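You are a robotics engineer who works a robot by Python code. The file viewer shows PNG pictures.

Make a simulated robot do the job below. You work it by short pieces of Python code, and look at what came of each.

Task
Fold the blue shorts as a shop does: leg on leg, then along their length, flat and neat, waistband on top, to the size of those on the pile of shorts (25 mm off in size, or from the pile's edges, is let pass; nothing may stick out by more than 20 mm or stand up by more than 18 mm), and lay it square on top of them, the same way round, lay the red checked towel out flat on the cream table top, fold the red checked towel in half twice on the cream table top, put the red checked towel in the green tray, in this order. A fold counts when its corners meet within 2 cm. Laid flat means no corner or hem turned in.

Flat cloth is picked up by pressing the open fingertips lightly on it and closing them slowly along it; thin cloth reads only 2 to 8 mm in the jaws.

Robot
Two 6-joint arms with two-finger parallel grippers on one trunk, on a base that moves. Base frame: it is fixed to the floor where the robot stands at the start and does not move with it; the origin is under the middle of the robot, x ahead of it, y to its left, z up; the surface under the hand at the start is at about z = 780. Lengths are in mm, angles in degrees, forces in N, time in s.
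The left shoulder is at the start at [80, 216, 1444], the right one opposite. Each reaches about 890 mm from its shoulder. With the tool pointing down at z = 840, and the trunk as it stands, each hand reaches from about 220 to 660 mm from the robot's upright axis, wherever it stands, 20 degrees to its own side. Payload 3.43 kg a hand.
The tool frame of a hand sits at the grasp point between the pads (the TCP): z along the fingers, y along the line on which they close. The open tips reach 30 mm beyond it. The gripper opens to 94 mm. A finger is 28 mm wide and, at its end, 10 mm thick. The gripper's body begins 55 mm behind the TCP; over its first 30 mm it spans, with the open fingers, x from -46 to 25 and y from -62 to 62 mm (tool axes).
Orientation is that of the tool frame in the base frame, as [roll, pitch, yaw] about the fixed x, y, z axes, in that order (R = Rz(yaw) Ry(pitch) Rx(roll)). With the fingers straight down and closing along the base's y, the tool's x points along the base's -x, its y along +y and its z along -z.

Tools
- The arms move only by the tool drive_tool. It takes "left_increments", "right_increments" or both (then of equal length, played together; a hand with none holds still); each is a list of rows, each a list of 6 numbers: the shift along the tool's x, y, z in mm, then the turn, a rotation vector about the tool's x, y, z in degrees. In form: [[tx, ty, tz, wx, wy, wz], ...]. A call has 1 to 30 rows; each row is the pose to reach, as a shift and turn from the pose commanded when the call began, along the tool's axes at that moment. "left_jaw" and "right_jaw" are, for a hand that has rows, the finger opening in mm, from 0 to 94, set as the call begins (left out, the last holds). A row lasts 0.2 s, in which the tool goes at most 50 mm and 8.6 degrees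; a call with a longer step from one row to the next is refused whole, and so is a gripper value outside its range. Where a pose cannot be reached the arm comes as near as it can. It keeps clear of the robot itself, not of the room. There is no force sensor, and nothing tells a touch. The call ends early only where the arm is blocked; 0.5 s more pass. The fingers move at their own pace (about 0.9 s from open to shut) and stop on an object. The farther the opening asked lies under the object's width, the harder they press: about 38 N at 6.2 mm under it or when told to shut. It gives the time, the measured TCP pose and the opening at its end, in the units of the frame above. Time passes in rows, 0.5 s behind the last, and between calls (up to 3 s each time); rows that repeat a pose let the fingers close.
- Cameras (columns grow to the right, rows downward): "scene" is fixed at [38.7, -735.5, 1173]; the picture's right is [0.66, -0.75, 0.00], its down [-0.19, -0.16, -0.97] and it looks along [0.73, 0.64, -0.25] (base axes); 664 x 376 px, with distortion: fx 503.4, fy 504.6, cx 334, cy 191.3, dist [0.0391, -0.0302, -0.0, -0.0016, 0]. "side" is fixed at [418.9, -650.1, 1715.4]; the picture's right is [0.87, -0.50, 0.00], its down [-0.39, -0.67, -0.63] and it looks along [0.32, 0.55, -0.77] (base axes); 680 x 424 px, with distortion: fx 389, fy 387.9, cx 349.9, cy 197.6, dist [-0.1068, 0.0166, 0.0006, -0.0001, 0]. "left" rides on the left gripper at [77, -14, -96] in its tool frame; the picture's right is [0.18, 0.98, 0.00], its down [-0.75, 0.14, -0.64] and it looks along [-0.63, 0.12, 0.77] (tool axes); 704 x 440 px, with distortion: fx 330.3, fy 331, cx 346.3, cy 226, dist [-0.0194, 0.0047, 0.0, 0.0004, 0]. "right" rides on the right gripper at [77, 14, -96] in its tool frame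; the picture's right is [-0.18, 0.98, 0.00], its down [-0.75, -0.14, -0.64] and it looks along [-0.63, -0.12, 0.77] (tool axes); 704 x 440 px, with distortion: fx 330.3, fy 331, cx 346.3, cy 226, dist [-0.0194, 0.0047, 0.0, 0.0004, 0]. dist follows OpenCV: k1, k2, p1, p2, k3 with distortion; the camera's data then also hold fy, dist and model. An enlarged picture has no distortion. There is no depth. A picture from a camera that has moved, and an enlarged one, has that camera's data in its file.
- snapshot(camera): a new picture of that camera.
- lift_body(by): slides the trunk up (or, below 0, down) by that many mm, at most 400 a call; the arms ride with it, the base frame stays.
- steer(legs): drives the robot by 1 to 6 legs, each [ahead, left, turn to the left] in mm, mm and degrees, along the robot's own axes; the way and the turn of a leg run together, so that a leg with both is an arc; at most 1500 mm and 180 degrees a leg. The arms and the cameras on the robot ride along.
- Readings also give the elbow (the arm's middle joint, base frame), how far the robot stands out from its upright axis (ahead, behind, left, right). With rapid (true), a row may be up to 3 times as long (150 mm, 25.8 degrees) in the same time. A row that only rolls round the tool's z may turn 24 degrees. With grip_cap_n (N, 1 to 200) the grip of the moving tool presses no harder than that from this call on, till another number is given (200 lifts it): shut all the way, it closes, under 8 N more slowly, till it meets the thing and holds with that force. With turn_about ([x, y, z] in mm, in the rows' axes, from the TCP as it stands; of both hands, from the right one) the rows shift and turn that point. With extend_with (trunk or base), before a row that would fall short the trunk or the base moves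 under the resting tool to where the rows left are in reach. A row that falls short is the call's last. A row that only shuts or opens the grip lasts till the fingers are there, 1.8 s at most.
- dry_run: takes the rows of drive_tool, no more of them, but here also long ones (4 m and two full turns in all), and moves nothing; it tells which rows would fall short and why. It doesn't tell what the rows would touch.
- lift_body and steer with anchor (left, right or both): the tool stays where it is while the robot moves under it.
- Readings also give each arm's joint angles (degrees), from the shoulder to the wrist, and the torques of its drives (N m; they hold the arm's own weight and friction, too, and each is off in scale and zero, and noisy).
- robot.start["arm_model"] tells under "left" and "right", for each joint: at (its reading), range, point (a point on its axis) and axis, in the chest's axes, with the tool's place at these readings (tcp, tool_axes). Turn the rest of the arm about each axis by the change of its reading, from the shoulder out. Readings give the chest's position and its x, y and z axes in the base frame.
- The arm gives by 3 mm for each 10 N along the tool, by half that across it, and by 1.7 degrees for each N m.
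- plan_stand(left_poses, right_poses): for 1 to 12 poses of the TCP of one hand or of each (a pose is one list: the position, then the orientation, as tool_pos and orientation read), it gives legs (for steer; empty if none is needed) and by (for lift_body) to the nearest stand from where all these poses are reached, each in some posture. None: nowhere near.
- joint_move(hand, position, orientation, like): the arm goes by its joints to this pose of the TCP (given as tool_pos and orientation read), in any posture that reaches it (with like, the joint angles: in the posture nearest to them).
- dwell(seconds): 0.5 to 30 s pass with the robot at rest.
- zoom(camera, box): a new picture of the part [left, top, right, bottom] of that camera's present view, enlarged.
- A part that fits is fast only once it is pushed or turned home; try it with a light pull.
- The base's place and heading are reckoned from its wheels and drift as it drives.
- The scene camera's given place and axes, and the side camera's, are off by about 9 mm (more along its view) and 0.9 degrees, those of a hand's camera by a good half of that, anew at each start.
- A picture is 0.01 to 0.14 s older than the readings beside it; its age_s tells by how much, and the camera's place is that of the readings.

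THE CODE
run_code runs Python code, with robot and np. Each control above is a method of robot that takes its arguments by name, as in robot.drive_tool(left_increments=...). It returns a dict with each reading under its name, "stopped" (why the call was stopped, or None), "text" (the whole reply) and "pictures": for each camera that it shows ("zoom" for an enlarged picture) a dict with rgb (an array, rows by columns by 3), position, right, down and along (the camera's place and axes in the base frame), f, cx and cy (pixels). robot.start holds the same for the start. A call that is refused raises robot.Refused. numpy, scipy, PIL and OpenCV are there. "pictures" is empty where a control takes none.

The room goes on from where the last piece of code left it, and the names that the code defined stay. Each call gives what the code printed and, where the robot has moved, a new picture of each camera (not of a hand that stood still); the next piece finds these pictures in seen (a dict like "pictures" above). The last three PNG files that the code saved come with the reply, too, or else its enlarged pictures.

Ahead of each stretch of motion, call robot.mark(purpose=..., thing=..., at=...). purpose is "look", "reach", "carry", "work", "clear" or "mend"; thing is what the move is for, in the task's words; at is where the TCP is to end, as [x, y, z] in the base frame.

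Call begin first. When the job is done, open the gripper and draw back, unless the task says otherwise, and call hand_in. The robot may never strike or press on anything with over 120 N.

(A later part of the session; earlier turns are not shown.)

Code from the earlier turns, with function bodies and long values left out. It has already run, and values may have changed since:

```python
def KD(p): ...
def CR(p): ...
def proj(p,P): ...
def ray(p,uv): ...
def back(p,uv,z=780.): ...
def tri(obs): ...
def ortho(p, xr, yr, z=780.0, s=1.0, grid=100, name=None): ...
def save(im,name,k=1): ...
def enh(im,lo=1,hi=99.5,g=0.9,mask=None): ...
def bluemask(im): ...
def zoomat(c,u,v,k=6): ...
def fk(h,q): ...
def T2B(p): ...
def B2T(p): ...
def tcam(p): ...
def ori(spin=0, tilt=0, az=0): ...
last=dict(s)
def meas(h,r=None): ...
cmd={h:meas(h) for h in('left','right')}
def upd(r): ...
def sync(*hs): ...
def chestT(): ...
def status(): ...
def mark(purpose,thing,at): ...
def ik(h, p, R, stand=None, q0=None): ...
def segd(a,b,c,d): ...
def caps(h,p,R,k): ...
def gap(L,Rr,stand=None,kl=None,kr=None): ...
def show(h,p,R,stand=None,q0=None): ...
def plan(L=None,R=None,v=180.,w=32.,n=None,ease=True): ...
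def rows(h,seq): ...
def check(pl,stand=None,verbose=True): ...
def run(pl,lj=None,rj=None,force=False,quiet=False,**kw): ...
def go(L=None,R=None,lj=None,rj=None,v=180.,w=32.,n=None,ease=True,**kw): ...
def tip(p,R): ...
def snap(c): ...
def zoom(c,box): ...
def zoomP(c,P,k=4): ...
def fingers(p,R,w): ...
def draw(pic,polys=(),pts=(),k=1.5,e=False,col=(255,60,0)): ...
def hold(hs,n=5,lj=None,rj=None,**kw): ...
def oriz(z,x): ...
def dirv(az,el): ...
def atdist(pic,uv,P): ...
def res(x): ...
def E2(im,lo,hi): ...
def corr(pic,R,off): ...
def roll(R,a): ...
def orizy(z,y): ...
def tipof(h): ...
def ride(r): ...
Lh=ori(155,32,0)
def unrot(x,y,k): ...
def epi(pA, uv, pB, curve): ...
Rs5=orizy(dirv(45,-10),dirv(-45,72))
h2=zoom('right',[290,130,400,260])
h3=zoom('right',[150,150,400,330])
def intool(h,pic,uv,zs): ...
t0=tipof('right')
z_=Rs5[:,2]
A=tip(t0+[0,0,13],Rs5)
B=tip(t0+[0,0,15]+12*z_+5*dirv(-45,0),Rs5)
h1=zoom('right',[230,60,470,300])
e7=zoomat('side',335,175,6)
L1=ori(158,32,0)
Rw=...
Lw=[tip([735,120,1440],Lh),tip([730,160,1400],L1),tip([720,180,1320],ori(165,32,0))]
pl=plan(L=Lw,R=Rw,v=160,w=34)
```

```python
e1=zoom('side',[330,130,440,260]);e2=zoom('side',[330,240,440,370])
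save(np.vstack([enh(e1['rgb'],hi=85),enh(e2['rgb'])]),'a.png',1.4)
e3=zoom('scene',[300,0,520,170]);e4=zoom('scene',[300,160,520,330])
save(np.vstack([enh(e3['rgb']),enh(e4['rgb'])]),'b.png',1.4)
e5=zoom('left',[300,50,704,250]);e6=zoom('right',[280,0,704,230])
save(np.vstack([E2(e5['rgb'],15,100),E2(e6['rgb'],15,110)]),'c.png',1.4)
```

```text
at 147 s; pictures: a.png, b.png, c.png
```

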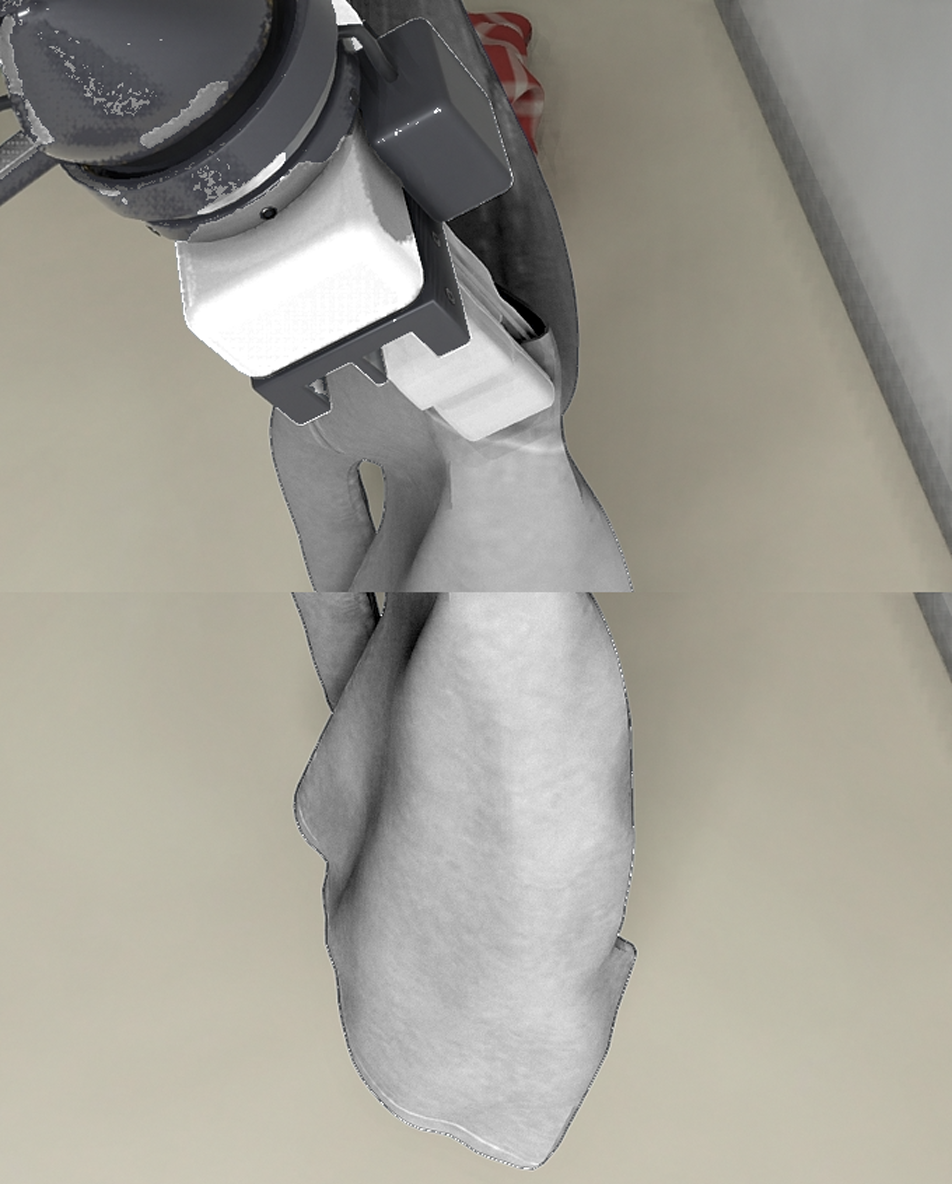

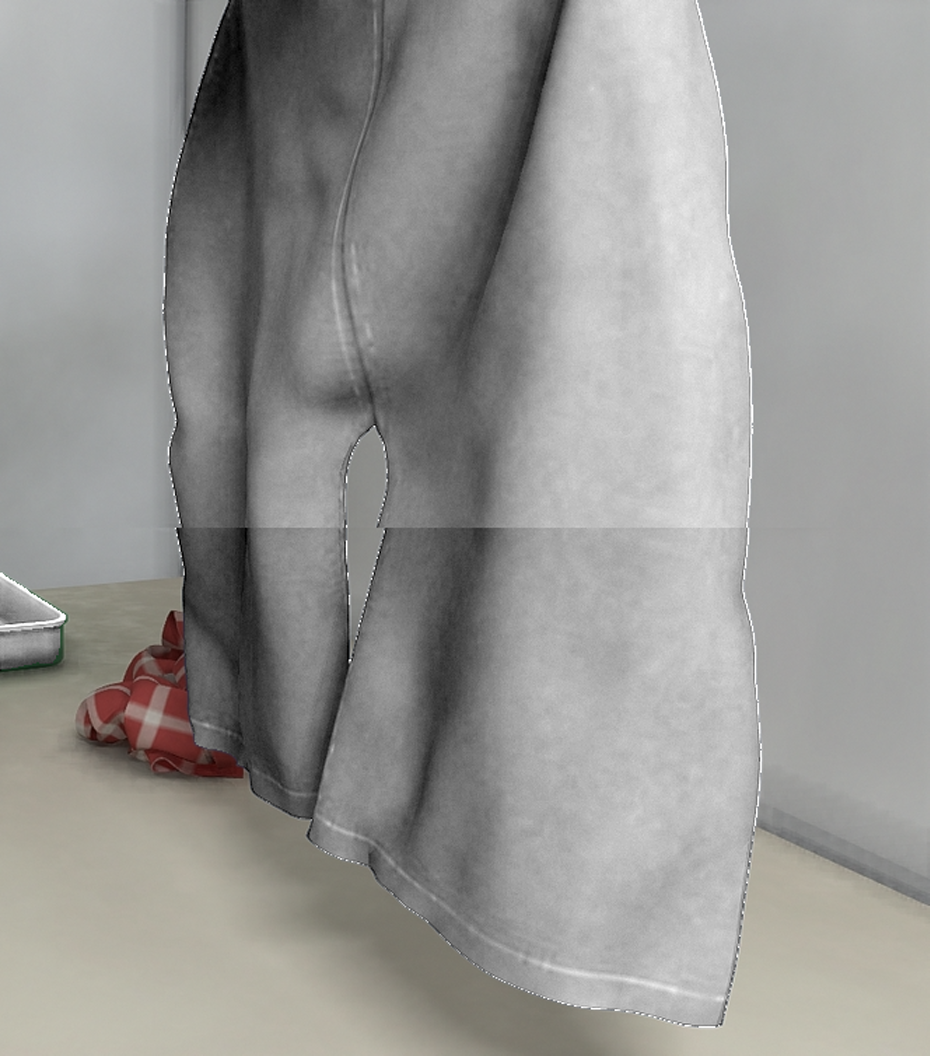

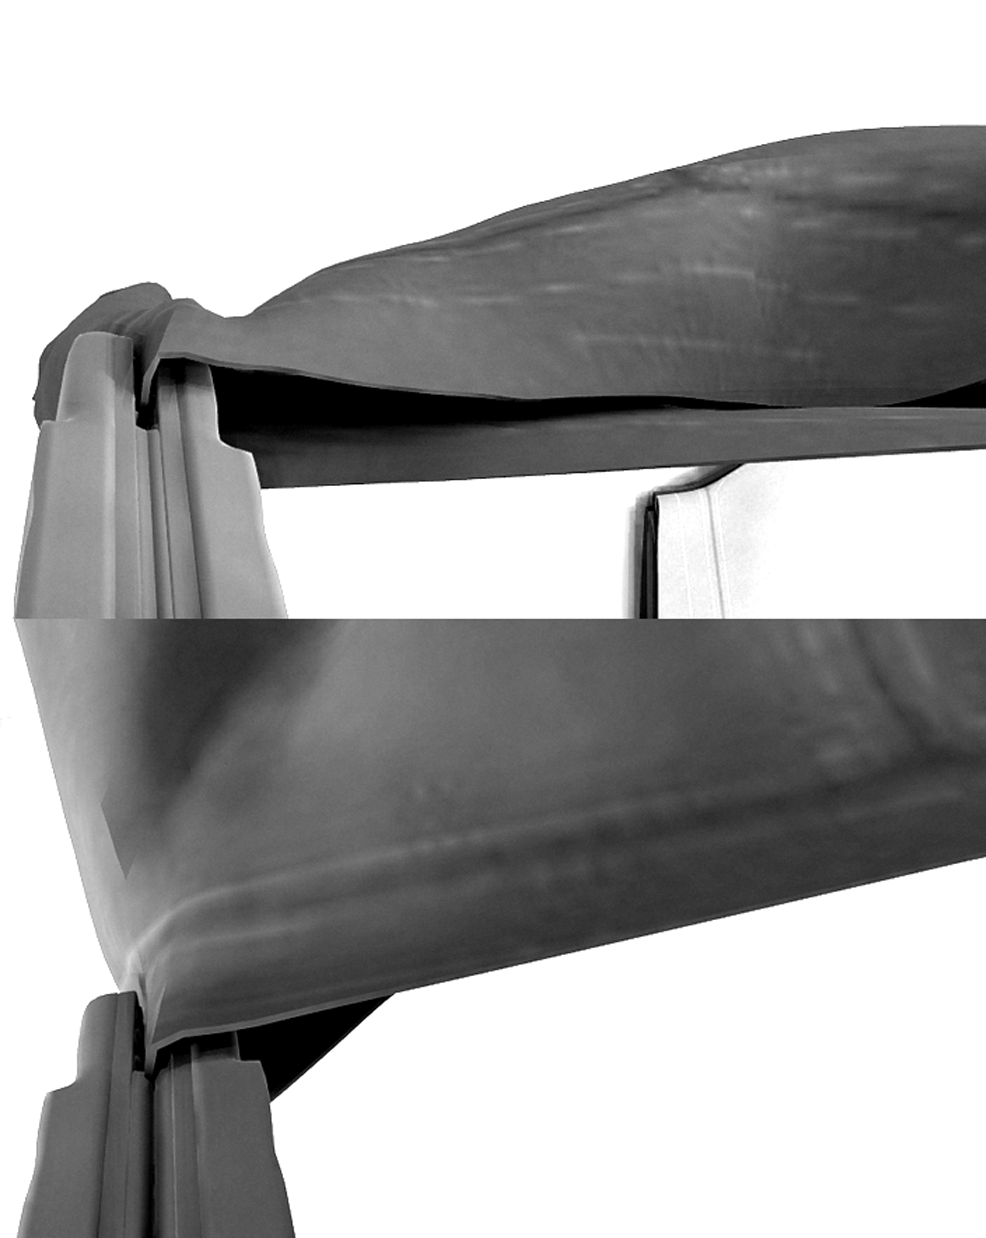

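```python
vc=12;hw=167
prof=[(820,1325,45),(900,1305,62),(840,1255,58),(640,1060,50),(460,885,55),(400,825,60),(356,800,62)]
Lw=[tip([u,vc+hw,z],ori(165,t,0)) for u,z,t in prof]
Rw=[tip([u,vc-hw,z],ori(0,t,0)) for u,z,t in prof]
pl=plan(L=Lw,R=Rw,v=215,w=40)
if check(pl): mark('work','blue shorts',Rw[-1][0]);run(pl,quiet=True);status()
```

```text
left rows 23 margin -7 (j7 row 16) Dmax 666 elbow zmin 1109 dq 356 q end [ -22.  -23.    0.   78. -106.  -20.  -77.]
right rows 23 margin 16 (j6 row 0) Dmax 666 elbow zmin 1109 dq 37 q end [ -23.  -23.    0.   78. -105.  -21.  118.]
arm gap 186 row 2
at 147 s; pictures: none, as the robot has not moved
```

```python
prof=[(820,1325,45),(900,1305,62),(840,1255,56),(640,1060,46),(460,885,40),(400,825,38),(352,801,37)]
sp=[164,163,162,160,156,152,148]
Lw=[tip([u,vc+hw,z],ori(s_,t,az)) for (u,z,t),s_,az in zip(prof,sp,[-2,-3,-3,-5,-9,-12,-14])]
Rw=[tip([u,vc-hw,z],ori(az*0.5,t,az)) for (u,z,t),az in zip(prof,[2,3,3,4,6,8,10])]
pl=plan(L=Lw,R=Rw,v=215,w=40)
if check(pl): mark('work','blue shorts',Rw[-1][0]);run(pl,quiet=True);status()
```

```text
left rows 23 margin 4 (j7 row 0) Dmax 667 elbow zmin 1109 dq 18 q end [ -4. -22.   0.  94.  10. -35. 146.]
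right rows 23 margin 16 (j6 row 0) Dmax 666 elbow zmin 1109 dq 18 q end [ -8. -23.   0.  94.   2. -35.   1.]
arm gap 191 row 1
left [330.7 180.1 829.7] err [-3.8 -3.3  4.7] ang 1.0 w 2.1 q [-4.4, -23.3, 0.0, 95.7, 10.7, -36.4, 146.4]
right [ 336.1 -157.7  825.2] err [1.9 0.5 0.2] ang 0.4 w 2.1 q [-8.2, -22.4, 0.0, 94.1, 1.4, -34.6, 2.7]
chest [ -50.1   10.4 1473.6] hdg 0.1 t 152.3 stopped None
at 152 s; pictures: scene, right, left, side
```

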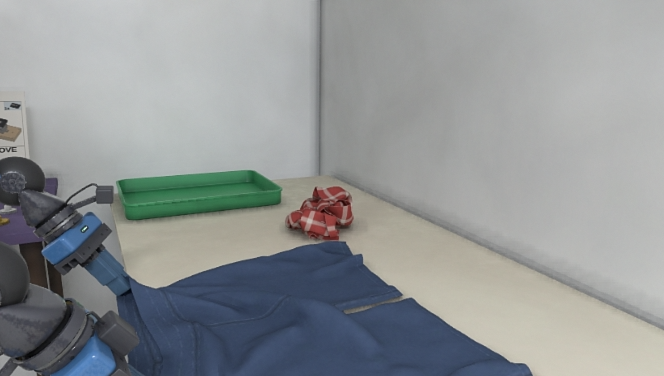

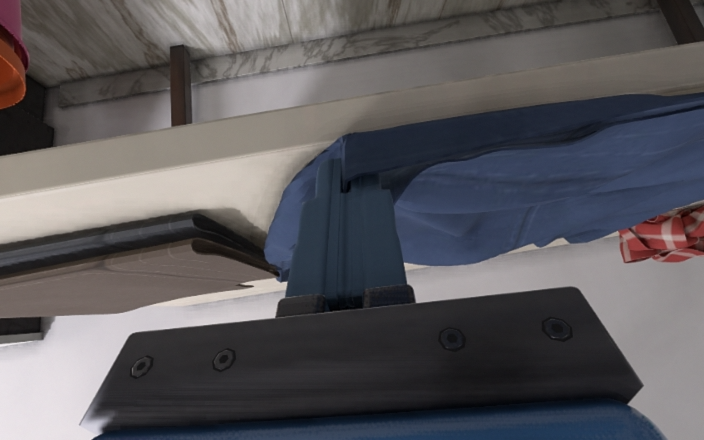

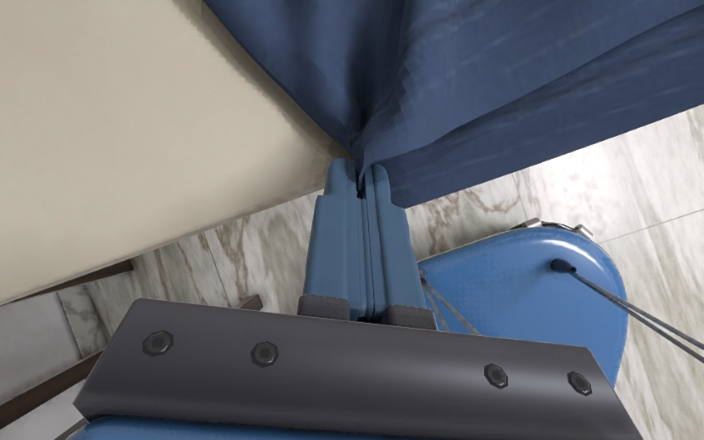

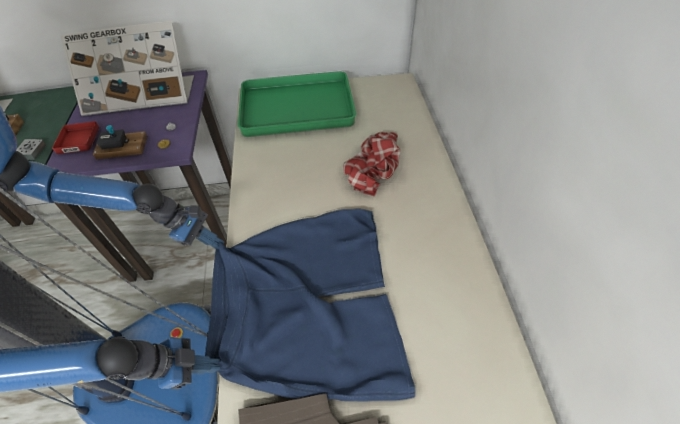

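```python
def topmap(xr,yr,z=785,s=1.5,cam='side',name='a.png',e=True,grid=50):
    p=snap(cam);c=proj(p,np.array([[x,y,z] for x in xr for y in yr],float))
    H,W=p['rgb'].shape[:2]
    l,t=np.maximum(c.min(0)-4,0);r,b=np.minimum(c.max(0)+4,[W,H])
    zz=zoom(cam,[l,t,r,b]);zz2=dict(zz)
    if e: zz2['rgb']=enh(zz['rgb'],hi=97)
    ortho(zz2,xr,yr,z=z,s=s,grid=grid,name=name);return zz
m1=topmap((280,900),(-340,360))
e3=zoom('scene',[110,220,400,376]);e4=zoom('scene',[300,220,560,376])
save(np.vstack([enh(e3['rgb']),enh(e4['rgb'])]),'b.png',1.5)
e5=zoom('right',[0,100,400,340]);save(e5['rgb'],'c.png',1.5)
print(last['left_joint torques'],last['right_joint torques'])
```

```text
[3.61, 2.02, 0.97, 9.29, -1.96, 1.13, -0.05] [2.67, 1.73, 0.34, 6.97, -1.2, 0.23, -0.04]
at 152 s; pictures: a.png, b.png, c.png
```

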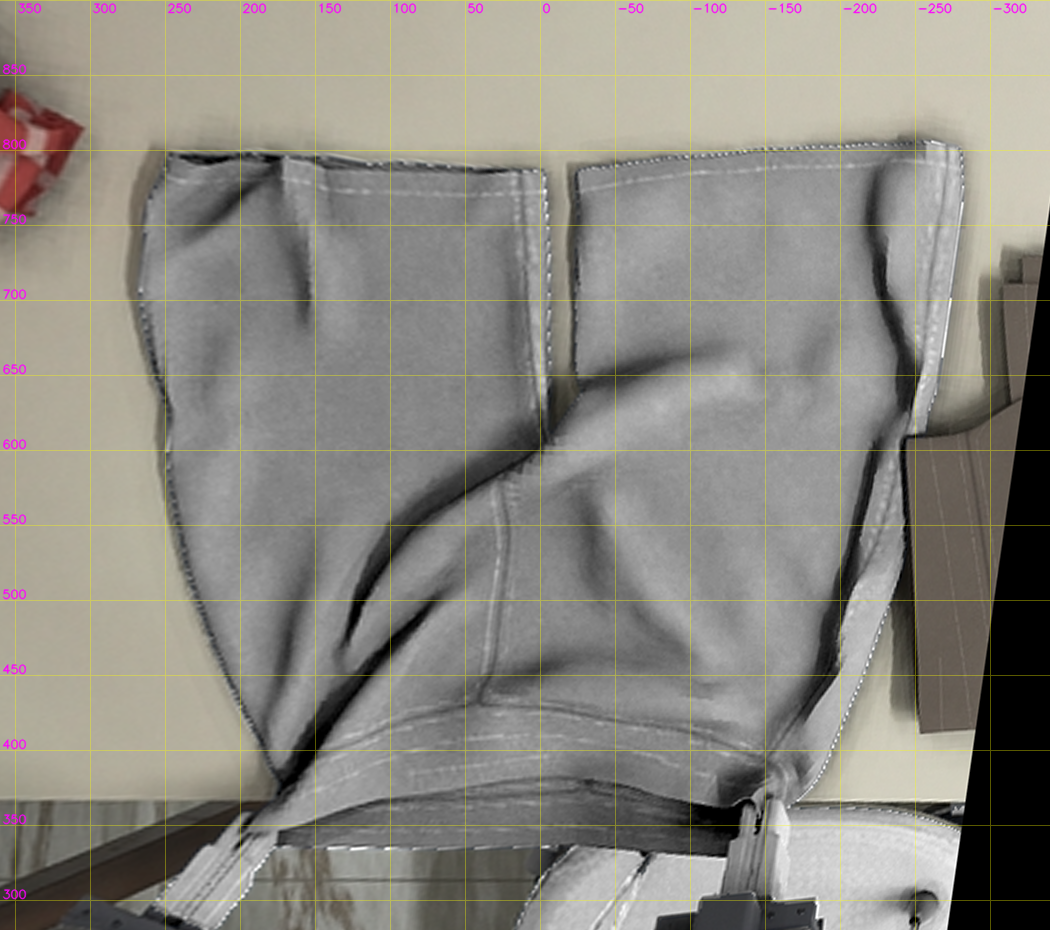

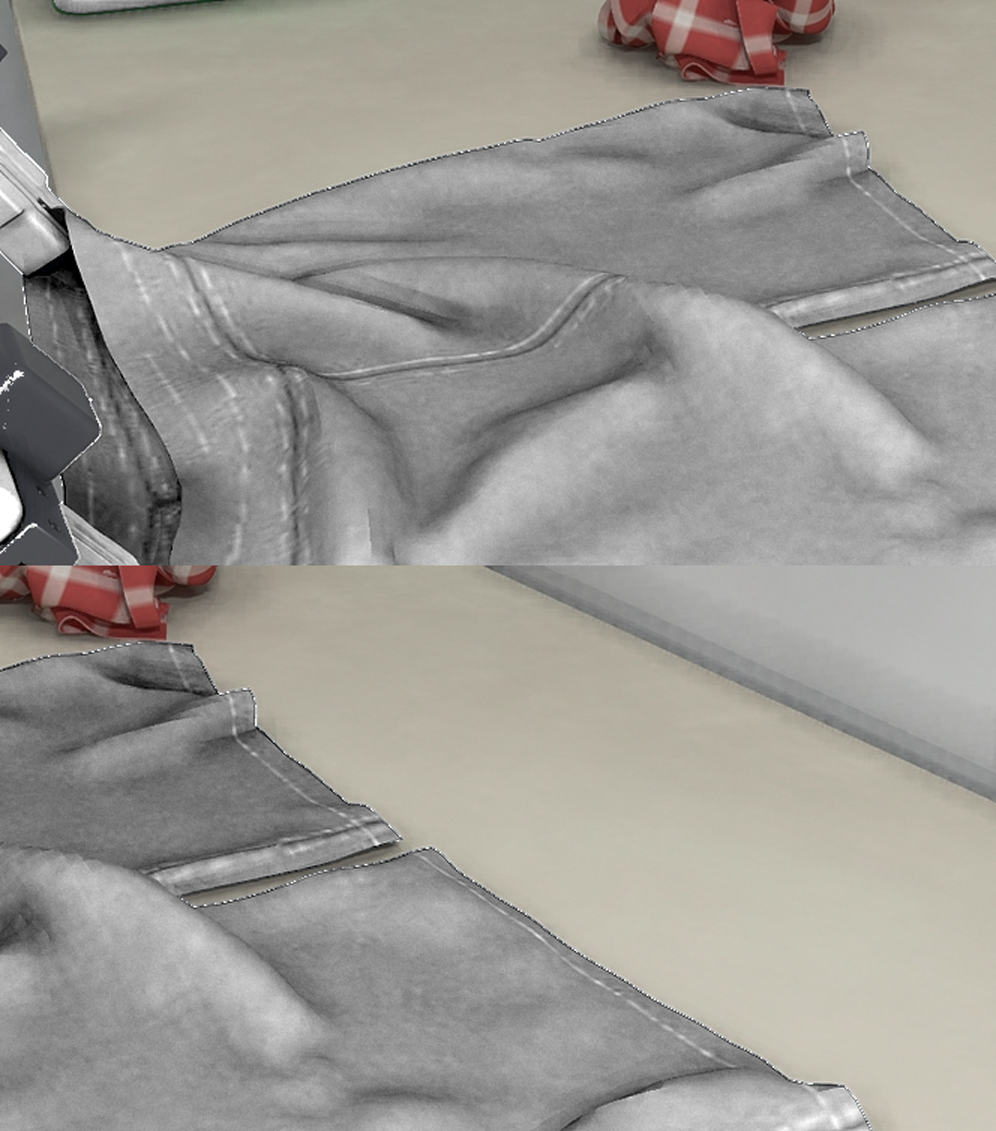

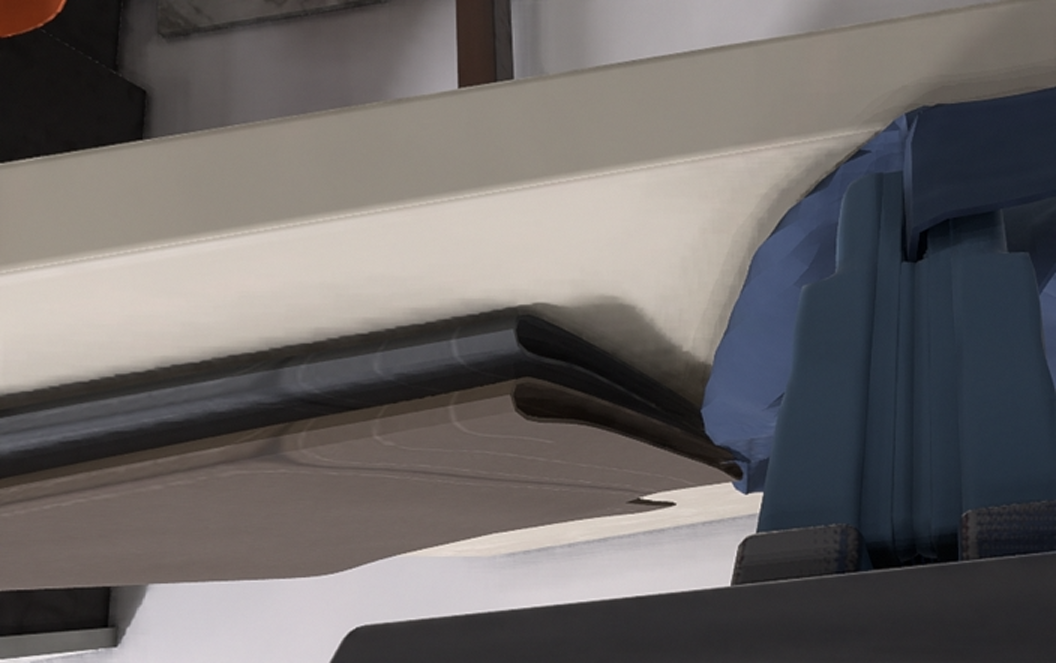

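```python
p,R=cmd['left']
Lw=[(p+[-32,6,14],R),(p+[-30,10,90],ori(130,33,-10)),([440,150,1020],ori(0,15,0))]
pl=plan(L=Lw,v=200,w=42);pl['left']=[cmd['left']]*2+pl['left']
if check(pl): mark('clear','blue shorts',Lw[-1][0]);run(pl,lj=26,quiet=True);status()
m1=topmap((280,900),(-340,360))
e3=zoomat('side',228,365,6);save(enh(e3['rgb'],hi=90),'b.png',1.6)
```

```text
left rows 23 margin 14 (j6 row 22) Dmax 520 elbow zmin 1110 dq 10 q end [ -12.    4.    0.  111.   -3. -101.   11.]
arm gap 218 row 0
left [ 438.6  148.2 1020.6] err [-1.4 -1.8  0.6] ang 0.4 w 25.9 q [-12.4, 4.1, 0.0, 111.9, -3.1, -101.6, 11.4]
right [ 336.8 -160.1  825.3] err [ 2.6 -2.   0.3] ang 0.6 w 2.2 q [-8.0, -22.6, 0.0, 94.2, 1.1, -34.7, 2.7]
chest [ -50.2   10.5 1473.6] hdg 0.1 t 157.9 stopped None
at 158 s; pictures: scene, left, side, a.png, b.png
```

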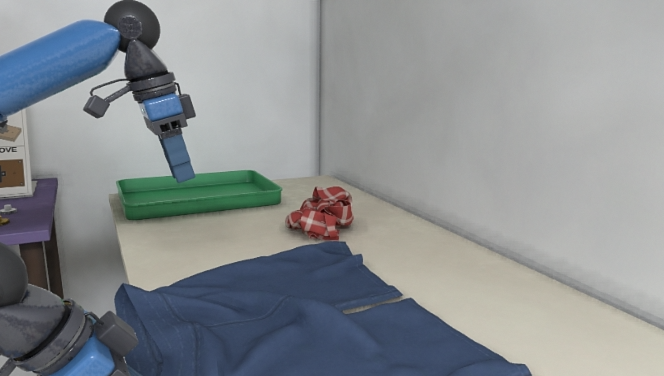

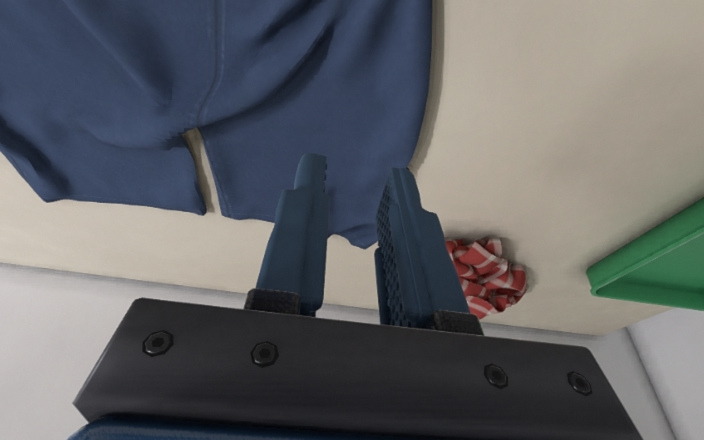

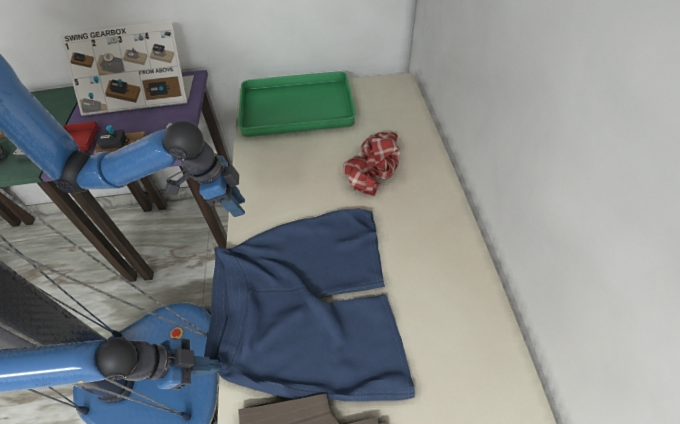

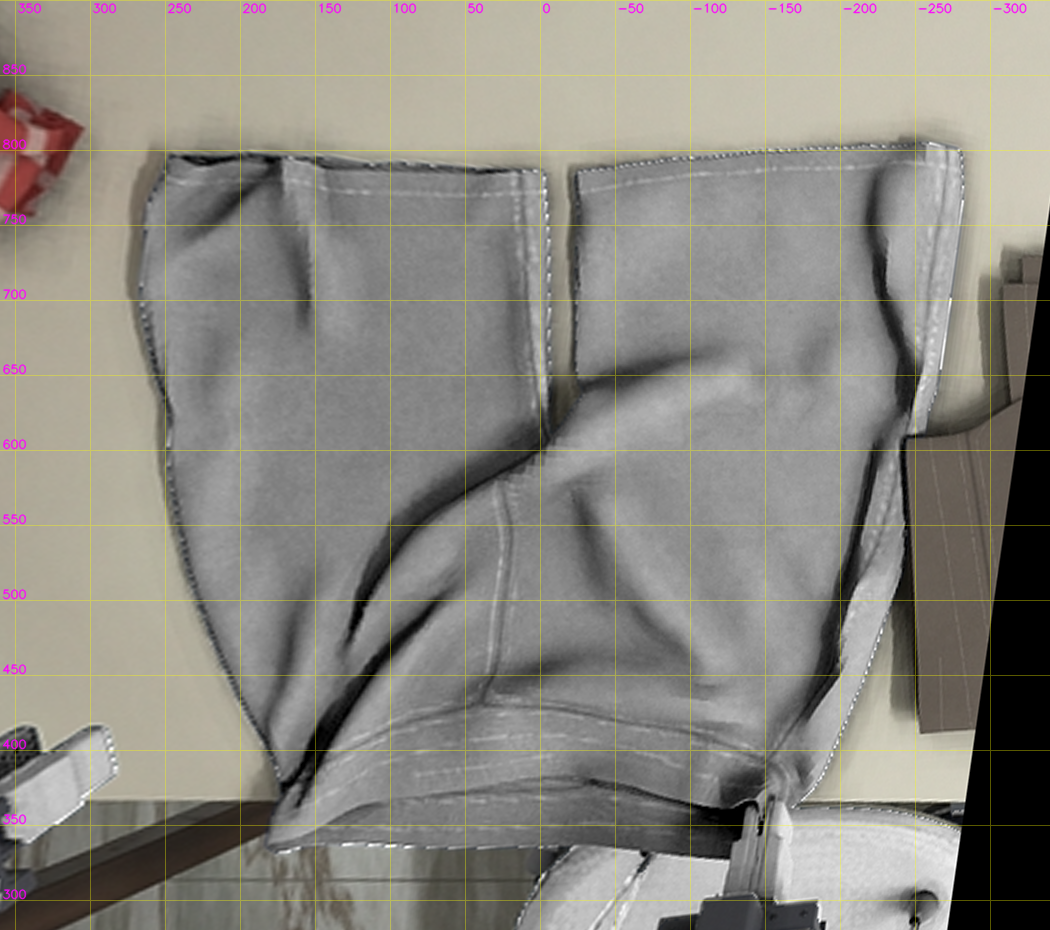

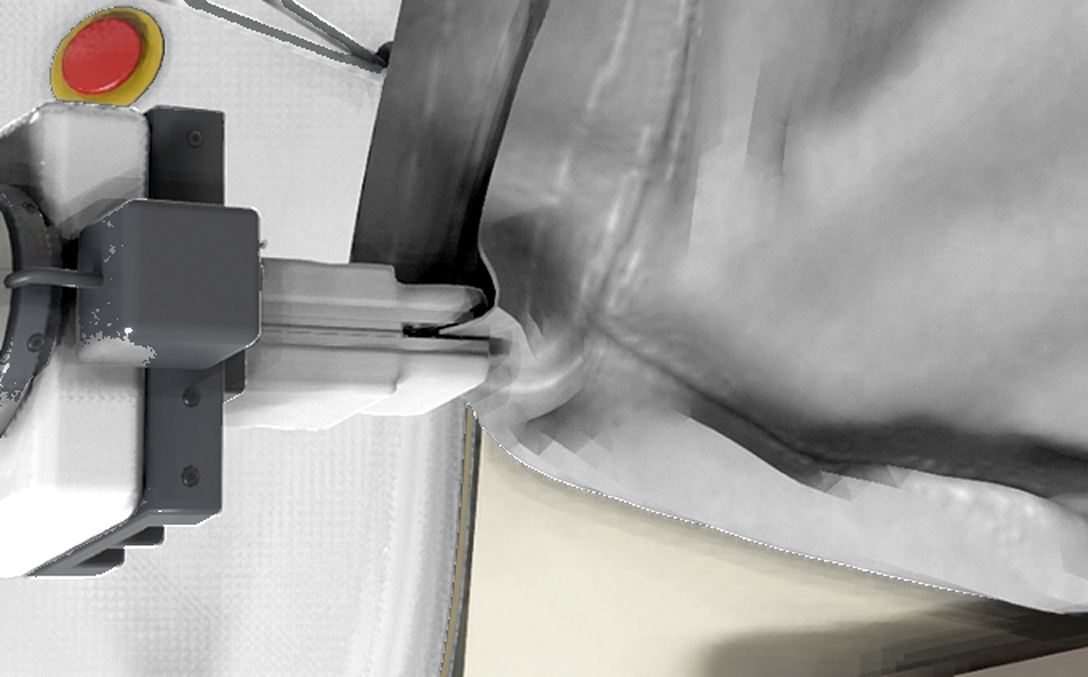

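```python
p,R=cmd['right']
Rw=[(p+[-34,-2,16],R),(p+[-25,-5,80],ori(0,25,5)),([345,-170,950],ori(0,8,0))]
pl=plan(R=Rw,v=170,w=36);pl['right']=[cmd['right']]*2+pl['right']
if check(pl): mark('clear','blue shorts',Rw[-1][0]);run(pl,rj=26,quiet=True);status()
m1=topmap((280,900),(-340,360))
e3=zoomat('side',228,365,6);save(enh(e3['rgb'],hi=90),'b.png',1.6)
```

```text
right rows 9 margin 19 (j6 row 8) Dmax 519 elbow zmin 1111 dq 15 q end [ -7. -10.   0. 115.  -1. -96.   7.]
arm gap 191 row 8
left [ 438.7  148.1 1020.6] err [-1.3 -1.9  0.6] ang 0.4 w 25.9 q [-12.3, 4.1, 0.0, 112.0, -3.1, -101.7, 11.4]
right [ 346.8 -171.   949.7] err [ 1.8 -1.  -0.3] ang 0.4 w 26.1 q [-7.0, -10.3, 0.0, 114.7, -1.3, -96.5, 7.1]
chest [ -49.9   10.3 1473.6] hdg 0.1 t 160.6 stopped None
at 161 s; pictures: scene, right, side, a.png, b.png
```

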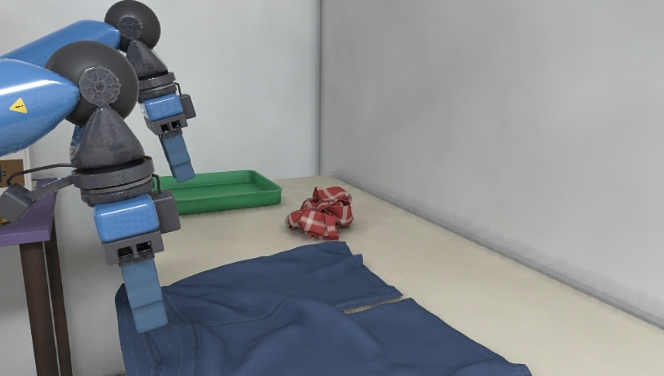

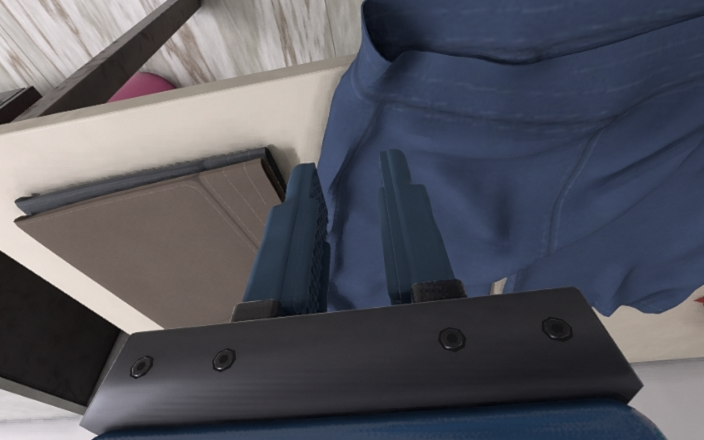

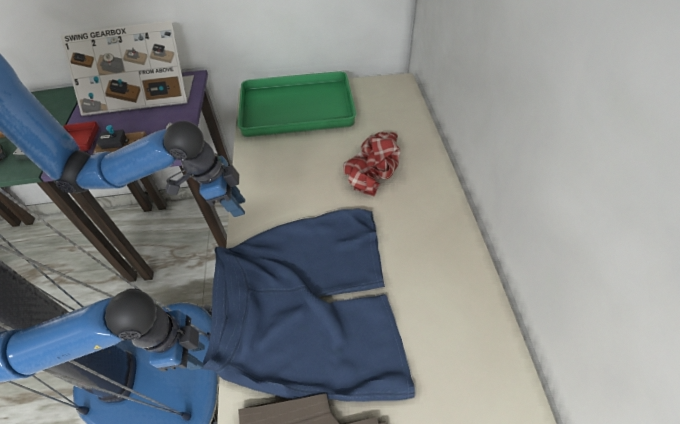

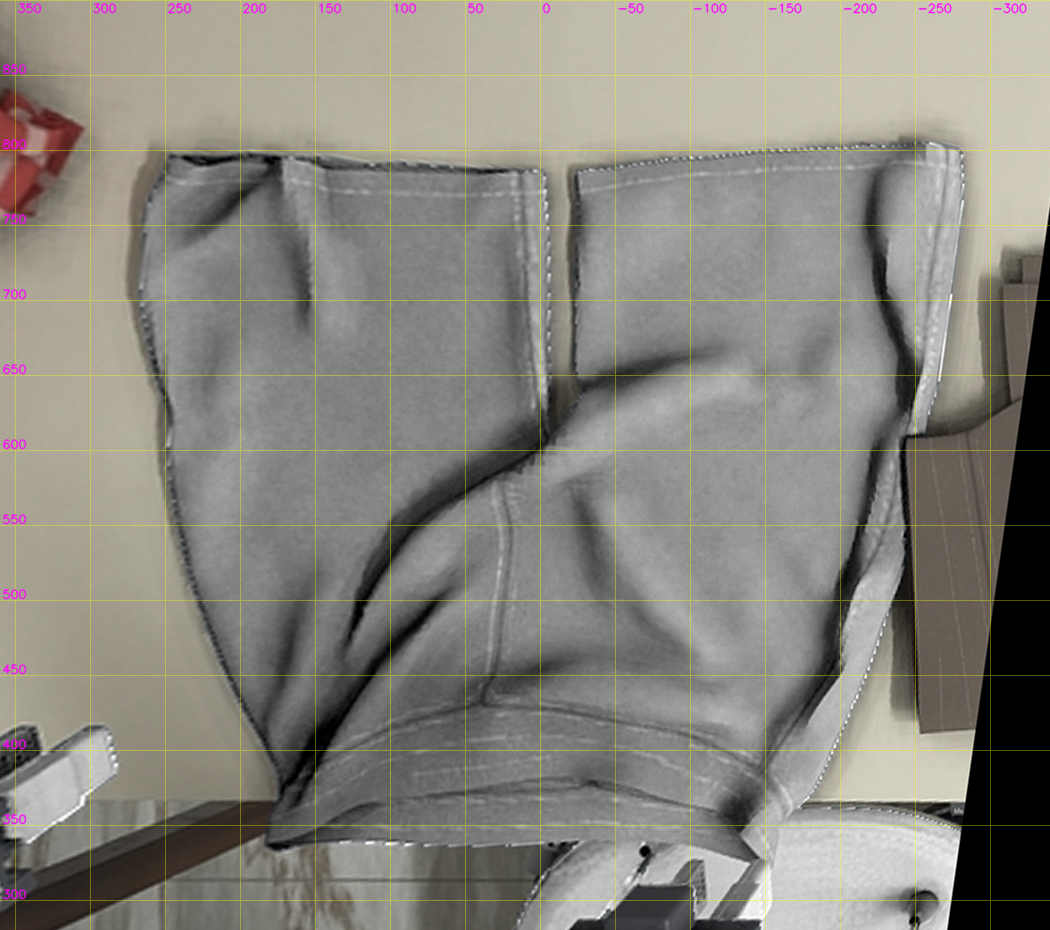

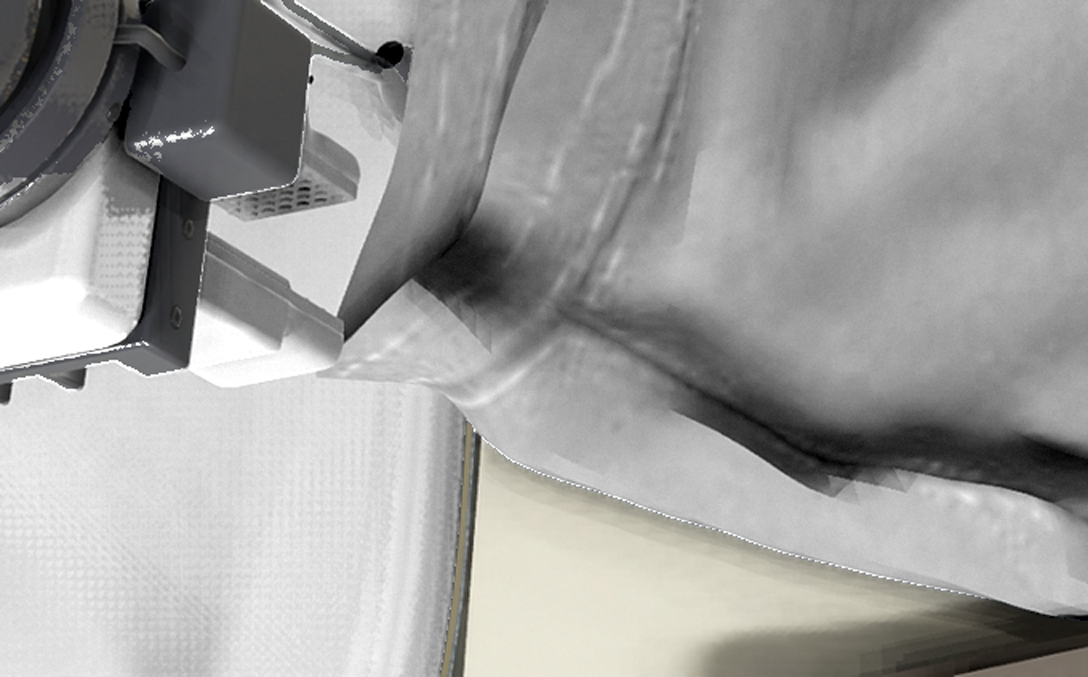

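```python
r1=zoom('right',[290,0,500,200]);save(enh(r1['rgb'],hi=97),'a.png',1.6)
e4=zoomat('side',405,385,6);save(enh(e4['rgb'],hi=97),'b.png',1.5)
l1=zoom('left',[0,110,130,230]);save(enh(l1['rgb'],hi=97),'c.png',1.3)
```

```text
at 161 s; pictures: a.png, b.png, c.png
```

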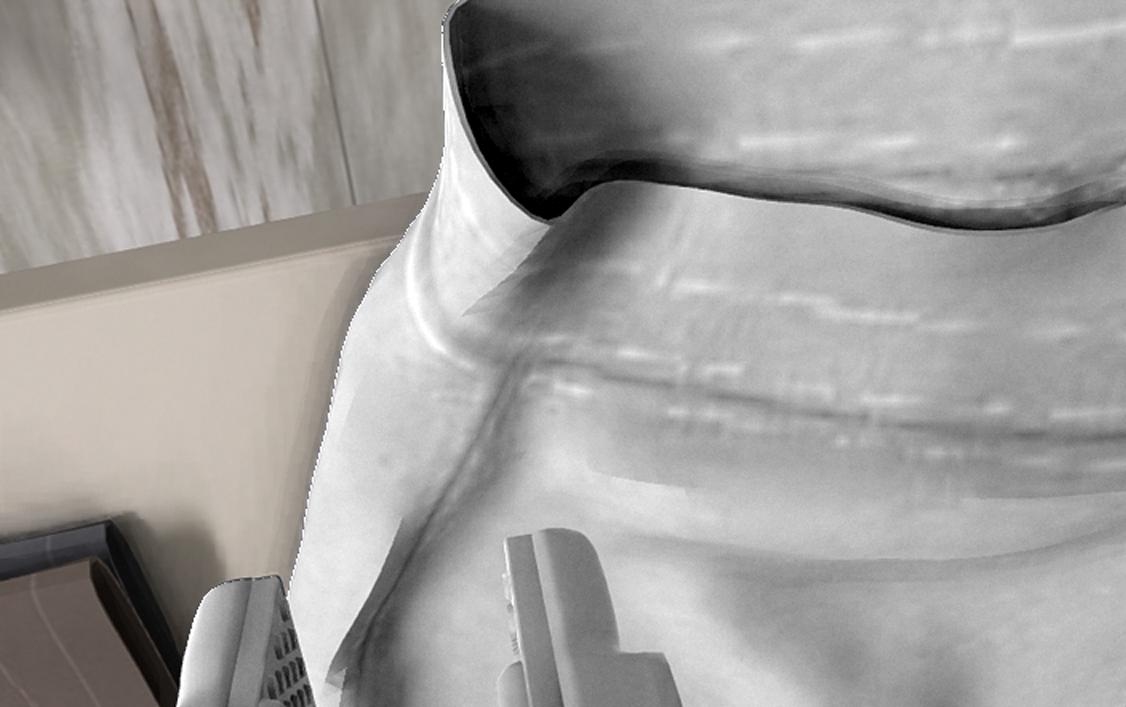

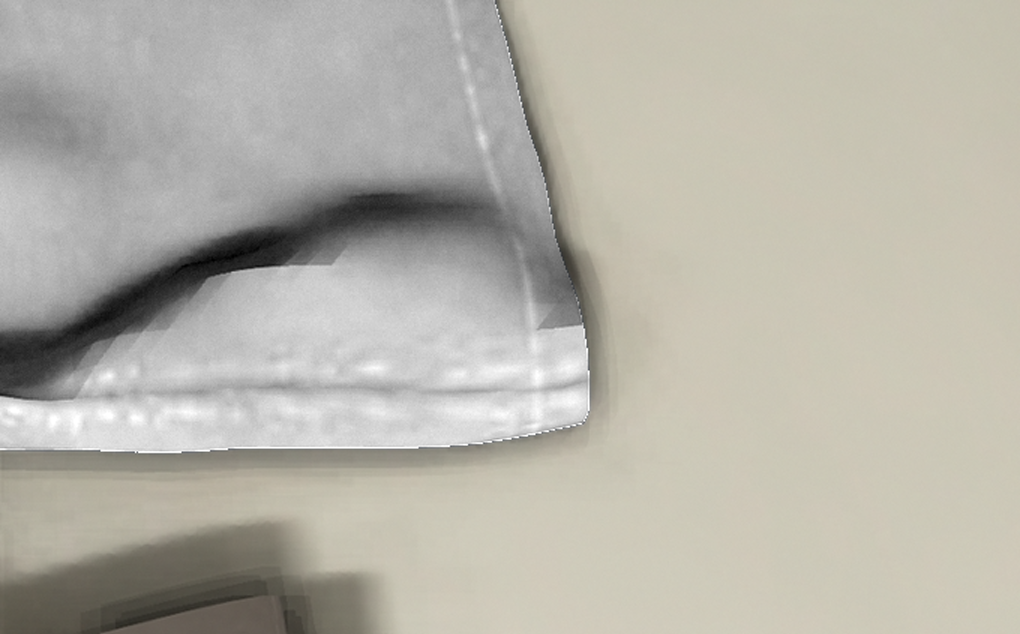

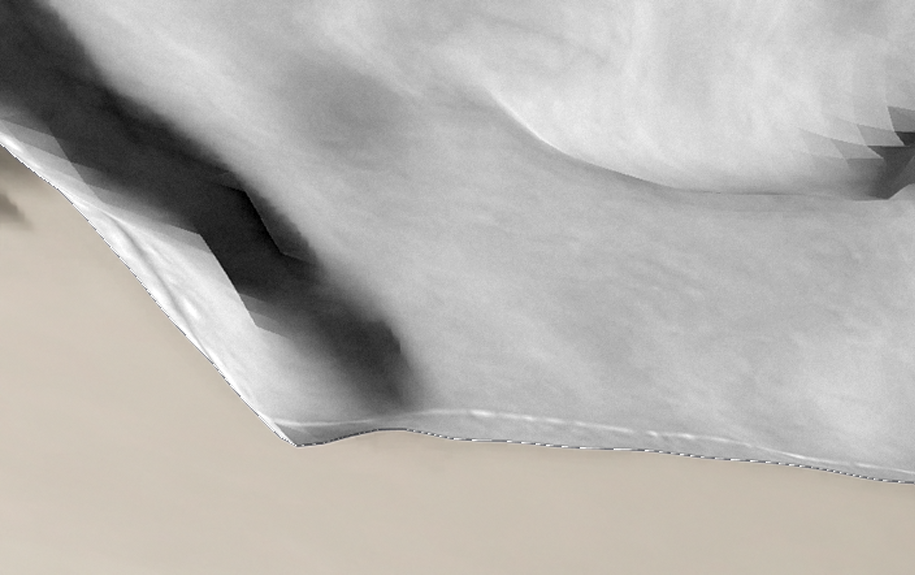

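```python
print('junction',tri([(r1,(522/1.6,362/1.6)),(e3,(560/1.6,308/1.6))]))
print('crest edge',tri([(r1,(548/1.6,220/1.6)),(e3,(413/1.6,281/1.6))]))
print('crest end',tri([(r1,(465/1.6,315/1.6)),(e3,(491/1.6,350/1.6))]))
print('kink',tri([(r1,(402/1.6,520/1.6)),(e3,(672/1.6,410/1.6))]))
print('hem crest',tri([(l1,(300/1.3,445/1.3)),(e4,(583/1.5,326/1.5))]))
print('hem kink',tri([(l1,(255/1.3,325/1.3)),(e4,(335/1.5,262/1.5))]),tri([(l1,(202/1.3,235/1.3)),(e4,(205/1.5,278/1.5))]))
print('table edge',[epi(r1,np.array(uv)/1.6,e3,np.array([(476,440),(470,550),(462,670)])/1.6) for uv in[(300,257),(200,276),(100,295)]])
for z in(780,790,800): print(z,back(e4,np.array([(588,380),(585,424),(400,390),(400,447),(583,326)])/1.5,z)[:,:2].round().tolist())
print('roll outer',[back(r1,np.array((445,100))/1.6,z).round() for z in(790,800,810)])
```

```text
junction (array([ 386.6, -146.4,  789. ]), [1.9, 1.9])
crest edge (array([ 351.3, -138.8,  803.4]), [1.6, 1.6])
crest end (array([ 370.8, -157. ,  794.9]), [1.4, 1.4])
kink (array([ 418.6, -179. ,  794.8]), [1.1, 1.1])
hem crest (array([ 802.6, -261.1,  798.8]), [0.1, 0.1])
hem kink (array([ 738.6, -237.6,  802.1]), [0.9, 0.9]) (array([ 704.2, -235.1,  799.2]), [0.2, 0.2])
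table edge [(array([ 362., -190.,  773.]), np.float64(0.8)), (array([ 362., -213.,  771.]), np.float64(0.4)), (array([ 360., -235.,  776.]), np.float64(19.5))]
780 [[804.0, -271.0], [801.0, -281.0], [753.0, -266.0], [750.0, -279.0], [806.0, -257.0]]
790 [[802.0, -273.0], [799.0, -283.0], [752.0, -268.0], [749.0, -281.0], [804.0, -259.0]]
800 [[800.0, -274.0], [797.0, -285.0], [750.0, -270.0], [748.0, -283.0], [802.0, -261.0]]
roll outer [array([ 332., -154.,  790.]), array([ 329., -154.,  800.]), array([ 326., -154.,  810.])]
at 161 s; pictures: none, as the robot has not moved
```

```python
Rp=ori(-32,0,0)
G=tip([373,-137,783],Rp)
mark('reach','blue shorts',G[0])
go(R=[(G[0]+[0,0,45],Rp),G],rj=62,v=120,quiet=True);status();print(last['right_joint torques'])
r1=zoom('right',[220,60,480,260]);save(enh(r1['rgb'],hi=97),'a.png',1.5)
e3=zoomat('side',222,355,6);save(enh(e3['rgb'],hi=90),'b.png',1.5)
```

```text
left [ 438.3  148.2 1020.8] err [-1.7 -1.8  0.8] ang 0.4 w 25.9 q [-12.3, 4.1, 0.0, 112.0, -3.1, -101.7, 11.4]
right [ 374.2 -139.9  814.6] err [ 1.2 -2.9  1.6] ang 0.5 w 62.0 q [-10.9, 1.3, 0.0, 78.5, -0.2, -80.1, 43.3]
chest [ -50.3   10.4 1473.7] hdg 0.1 t 162.8 stopped None
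[0.55, 8.61, 0.47, 6.4, -0.08, 0.21, 0.14]
at 163 s; pictures: scene, right, side, a.png, b.png
```

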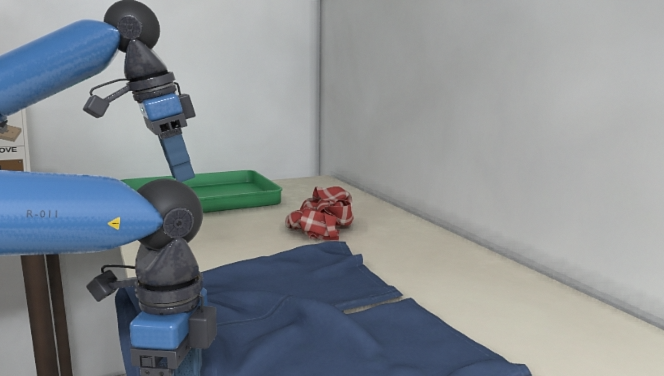

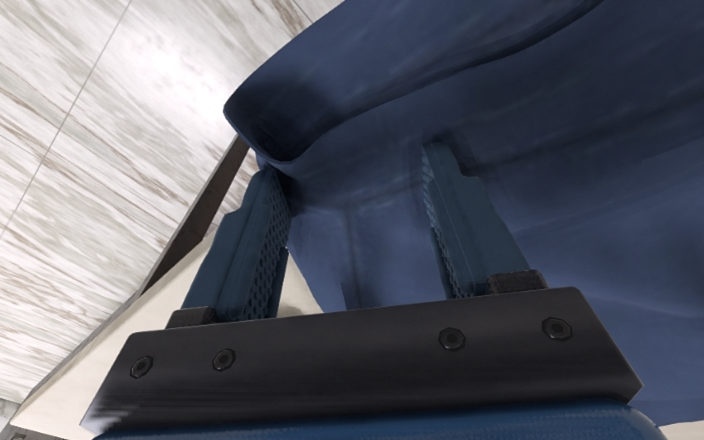

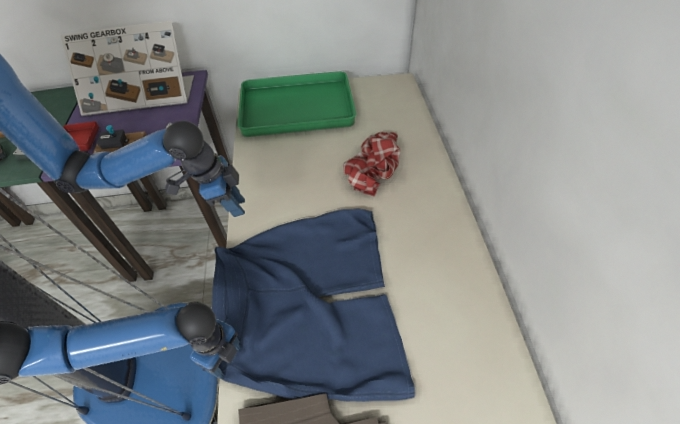

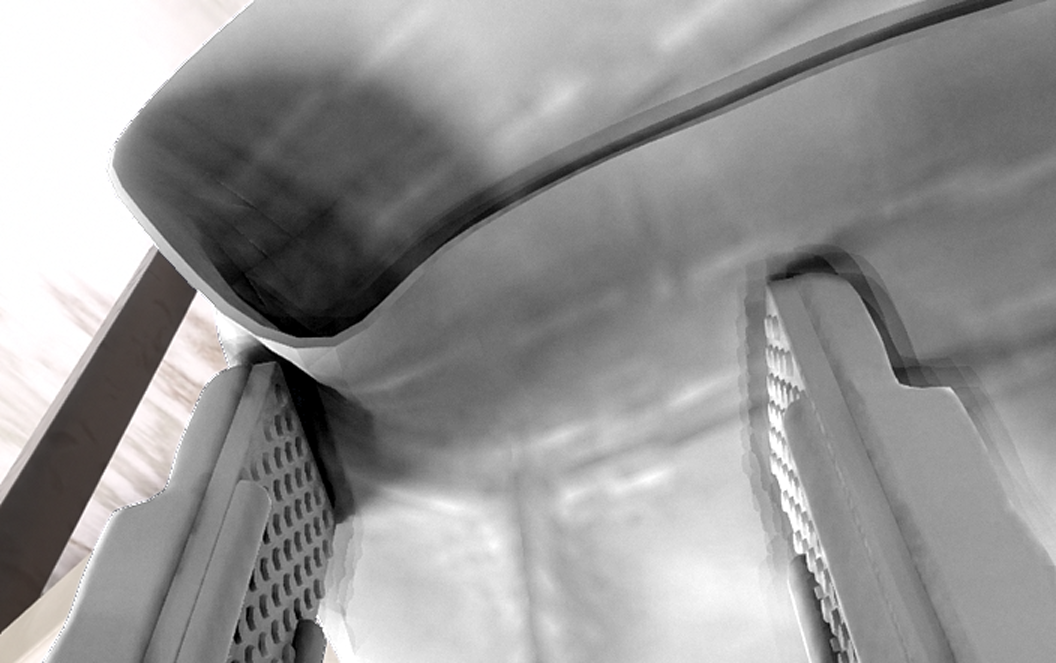

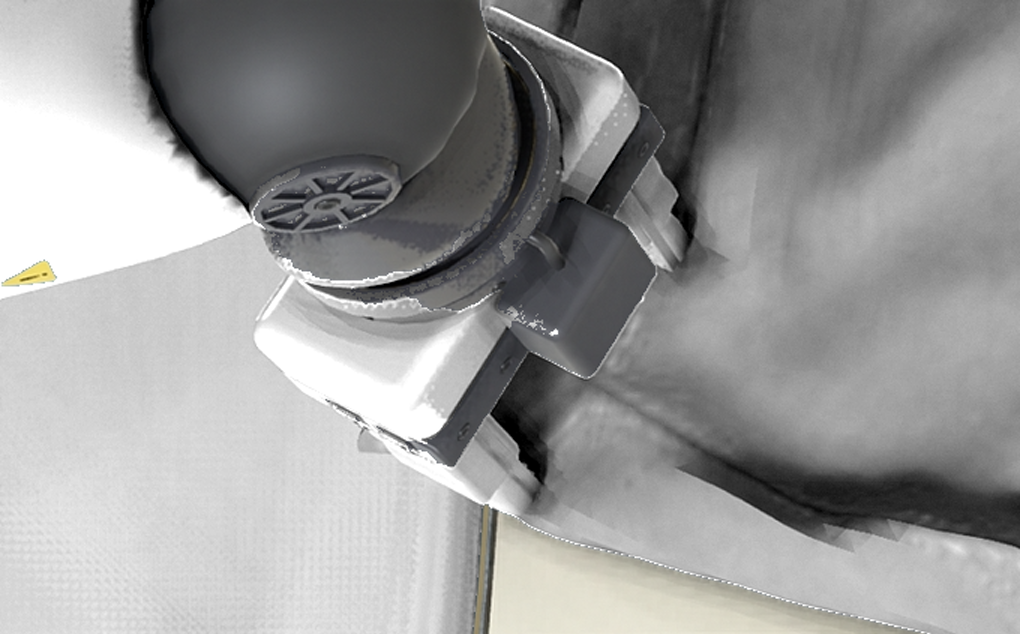

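```python
hold(['right'],4,rj=0);status()
r1=zoom('right',[220,60,480,260]);save(enh(r1['rgb'],hi=97),'b.png',1.5)
B=tip([350,-192,815],ori(-12,0,0))
mark('work','blue shorts',B[0])
go(R=[tip([368,-150,805],ori(-26,0,0)),B],v=70,quiet=True);status()
m1=topmap((280,900),(-340,360))
```

```text
left [ 438.3  148.3 1020.8] err [-1.7 -1.7  0.8] ang 0.4 w 25.9 q [-12.3, 4.1, 0.0, 112.0, -3.1, -101.7, 11.4]
right [ 373.8 -140.3  814.5] err [ 0.8 -3.3  1.5] ang 0.4 w 6.5 q [-10.9, 0.8, 0.0, 79.2, -0.2, -79.7, 43.4]
chest [ -50.3   10.5 1473.6] hdg 0.1 t 168.6 stopped None
left [ 438.6  148.2 1020.6] err [-1.4 -1.8  0.6] ang 0.4 w 25.9 q [-12.3, 4.1, 0.0, 112.0, -3.1, -101.7, 11.4]
right [ 350.2 -194.4  843.4] err [ 0.2 -2.4 -1.6] ang 0.4 w 6.1 q [-2.2, -4.9, 0.0, 90.7, -0.3, -85.9, 14.5]
chest [ -49.8   10.4 1473.6] hdg 0.1 t 170.5 stopped None
at 171 s; pictures: scene, right, side, b.png, a.png
```

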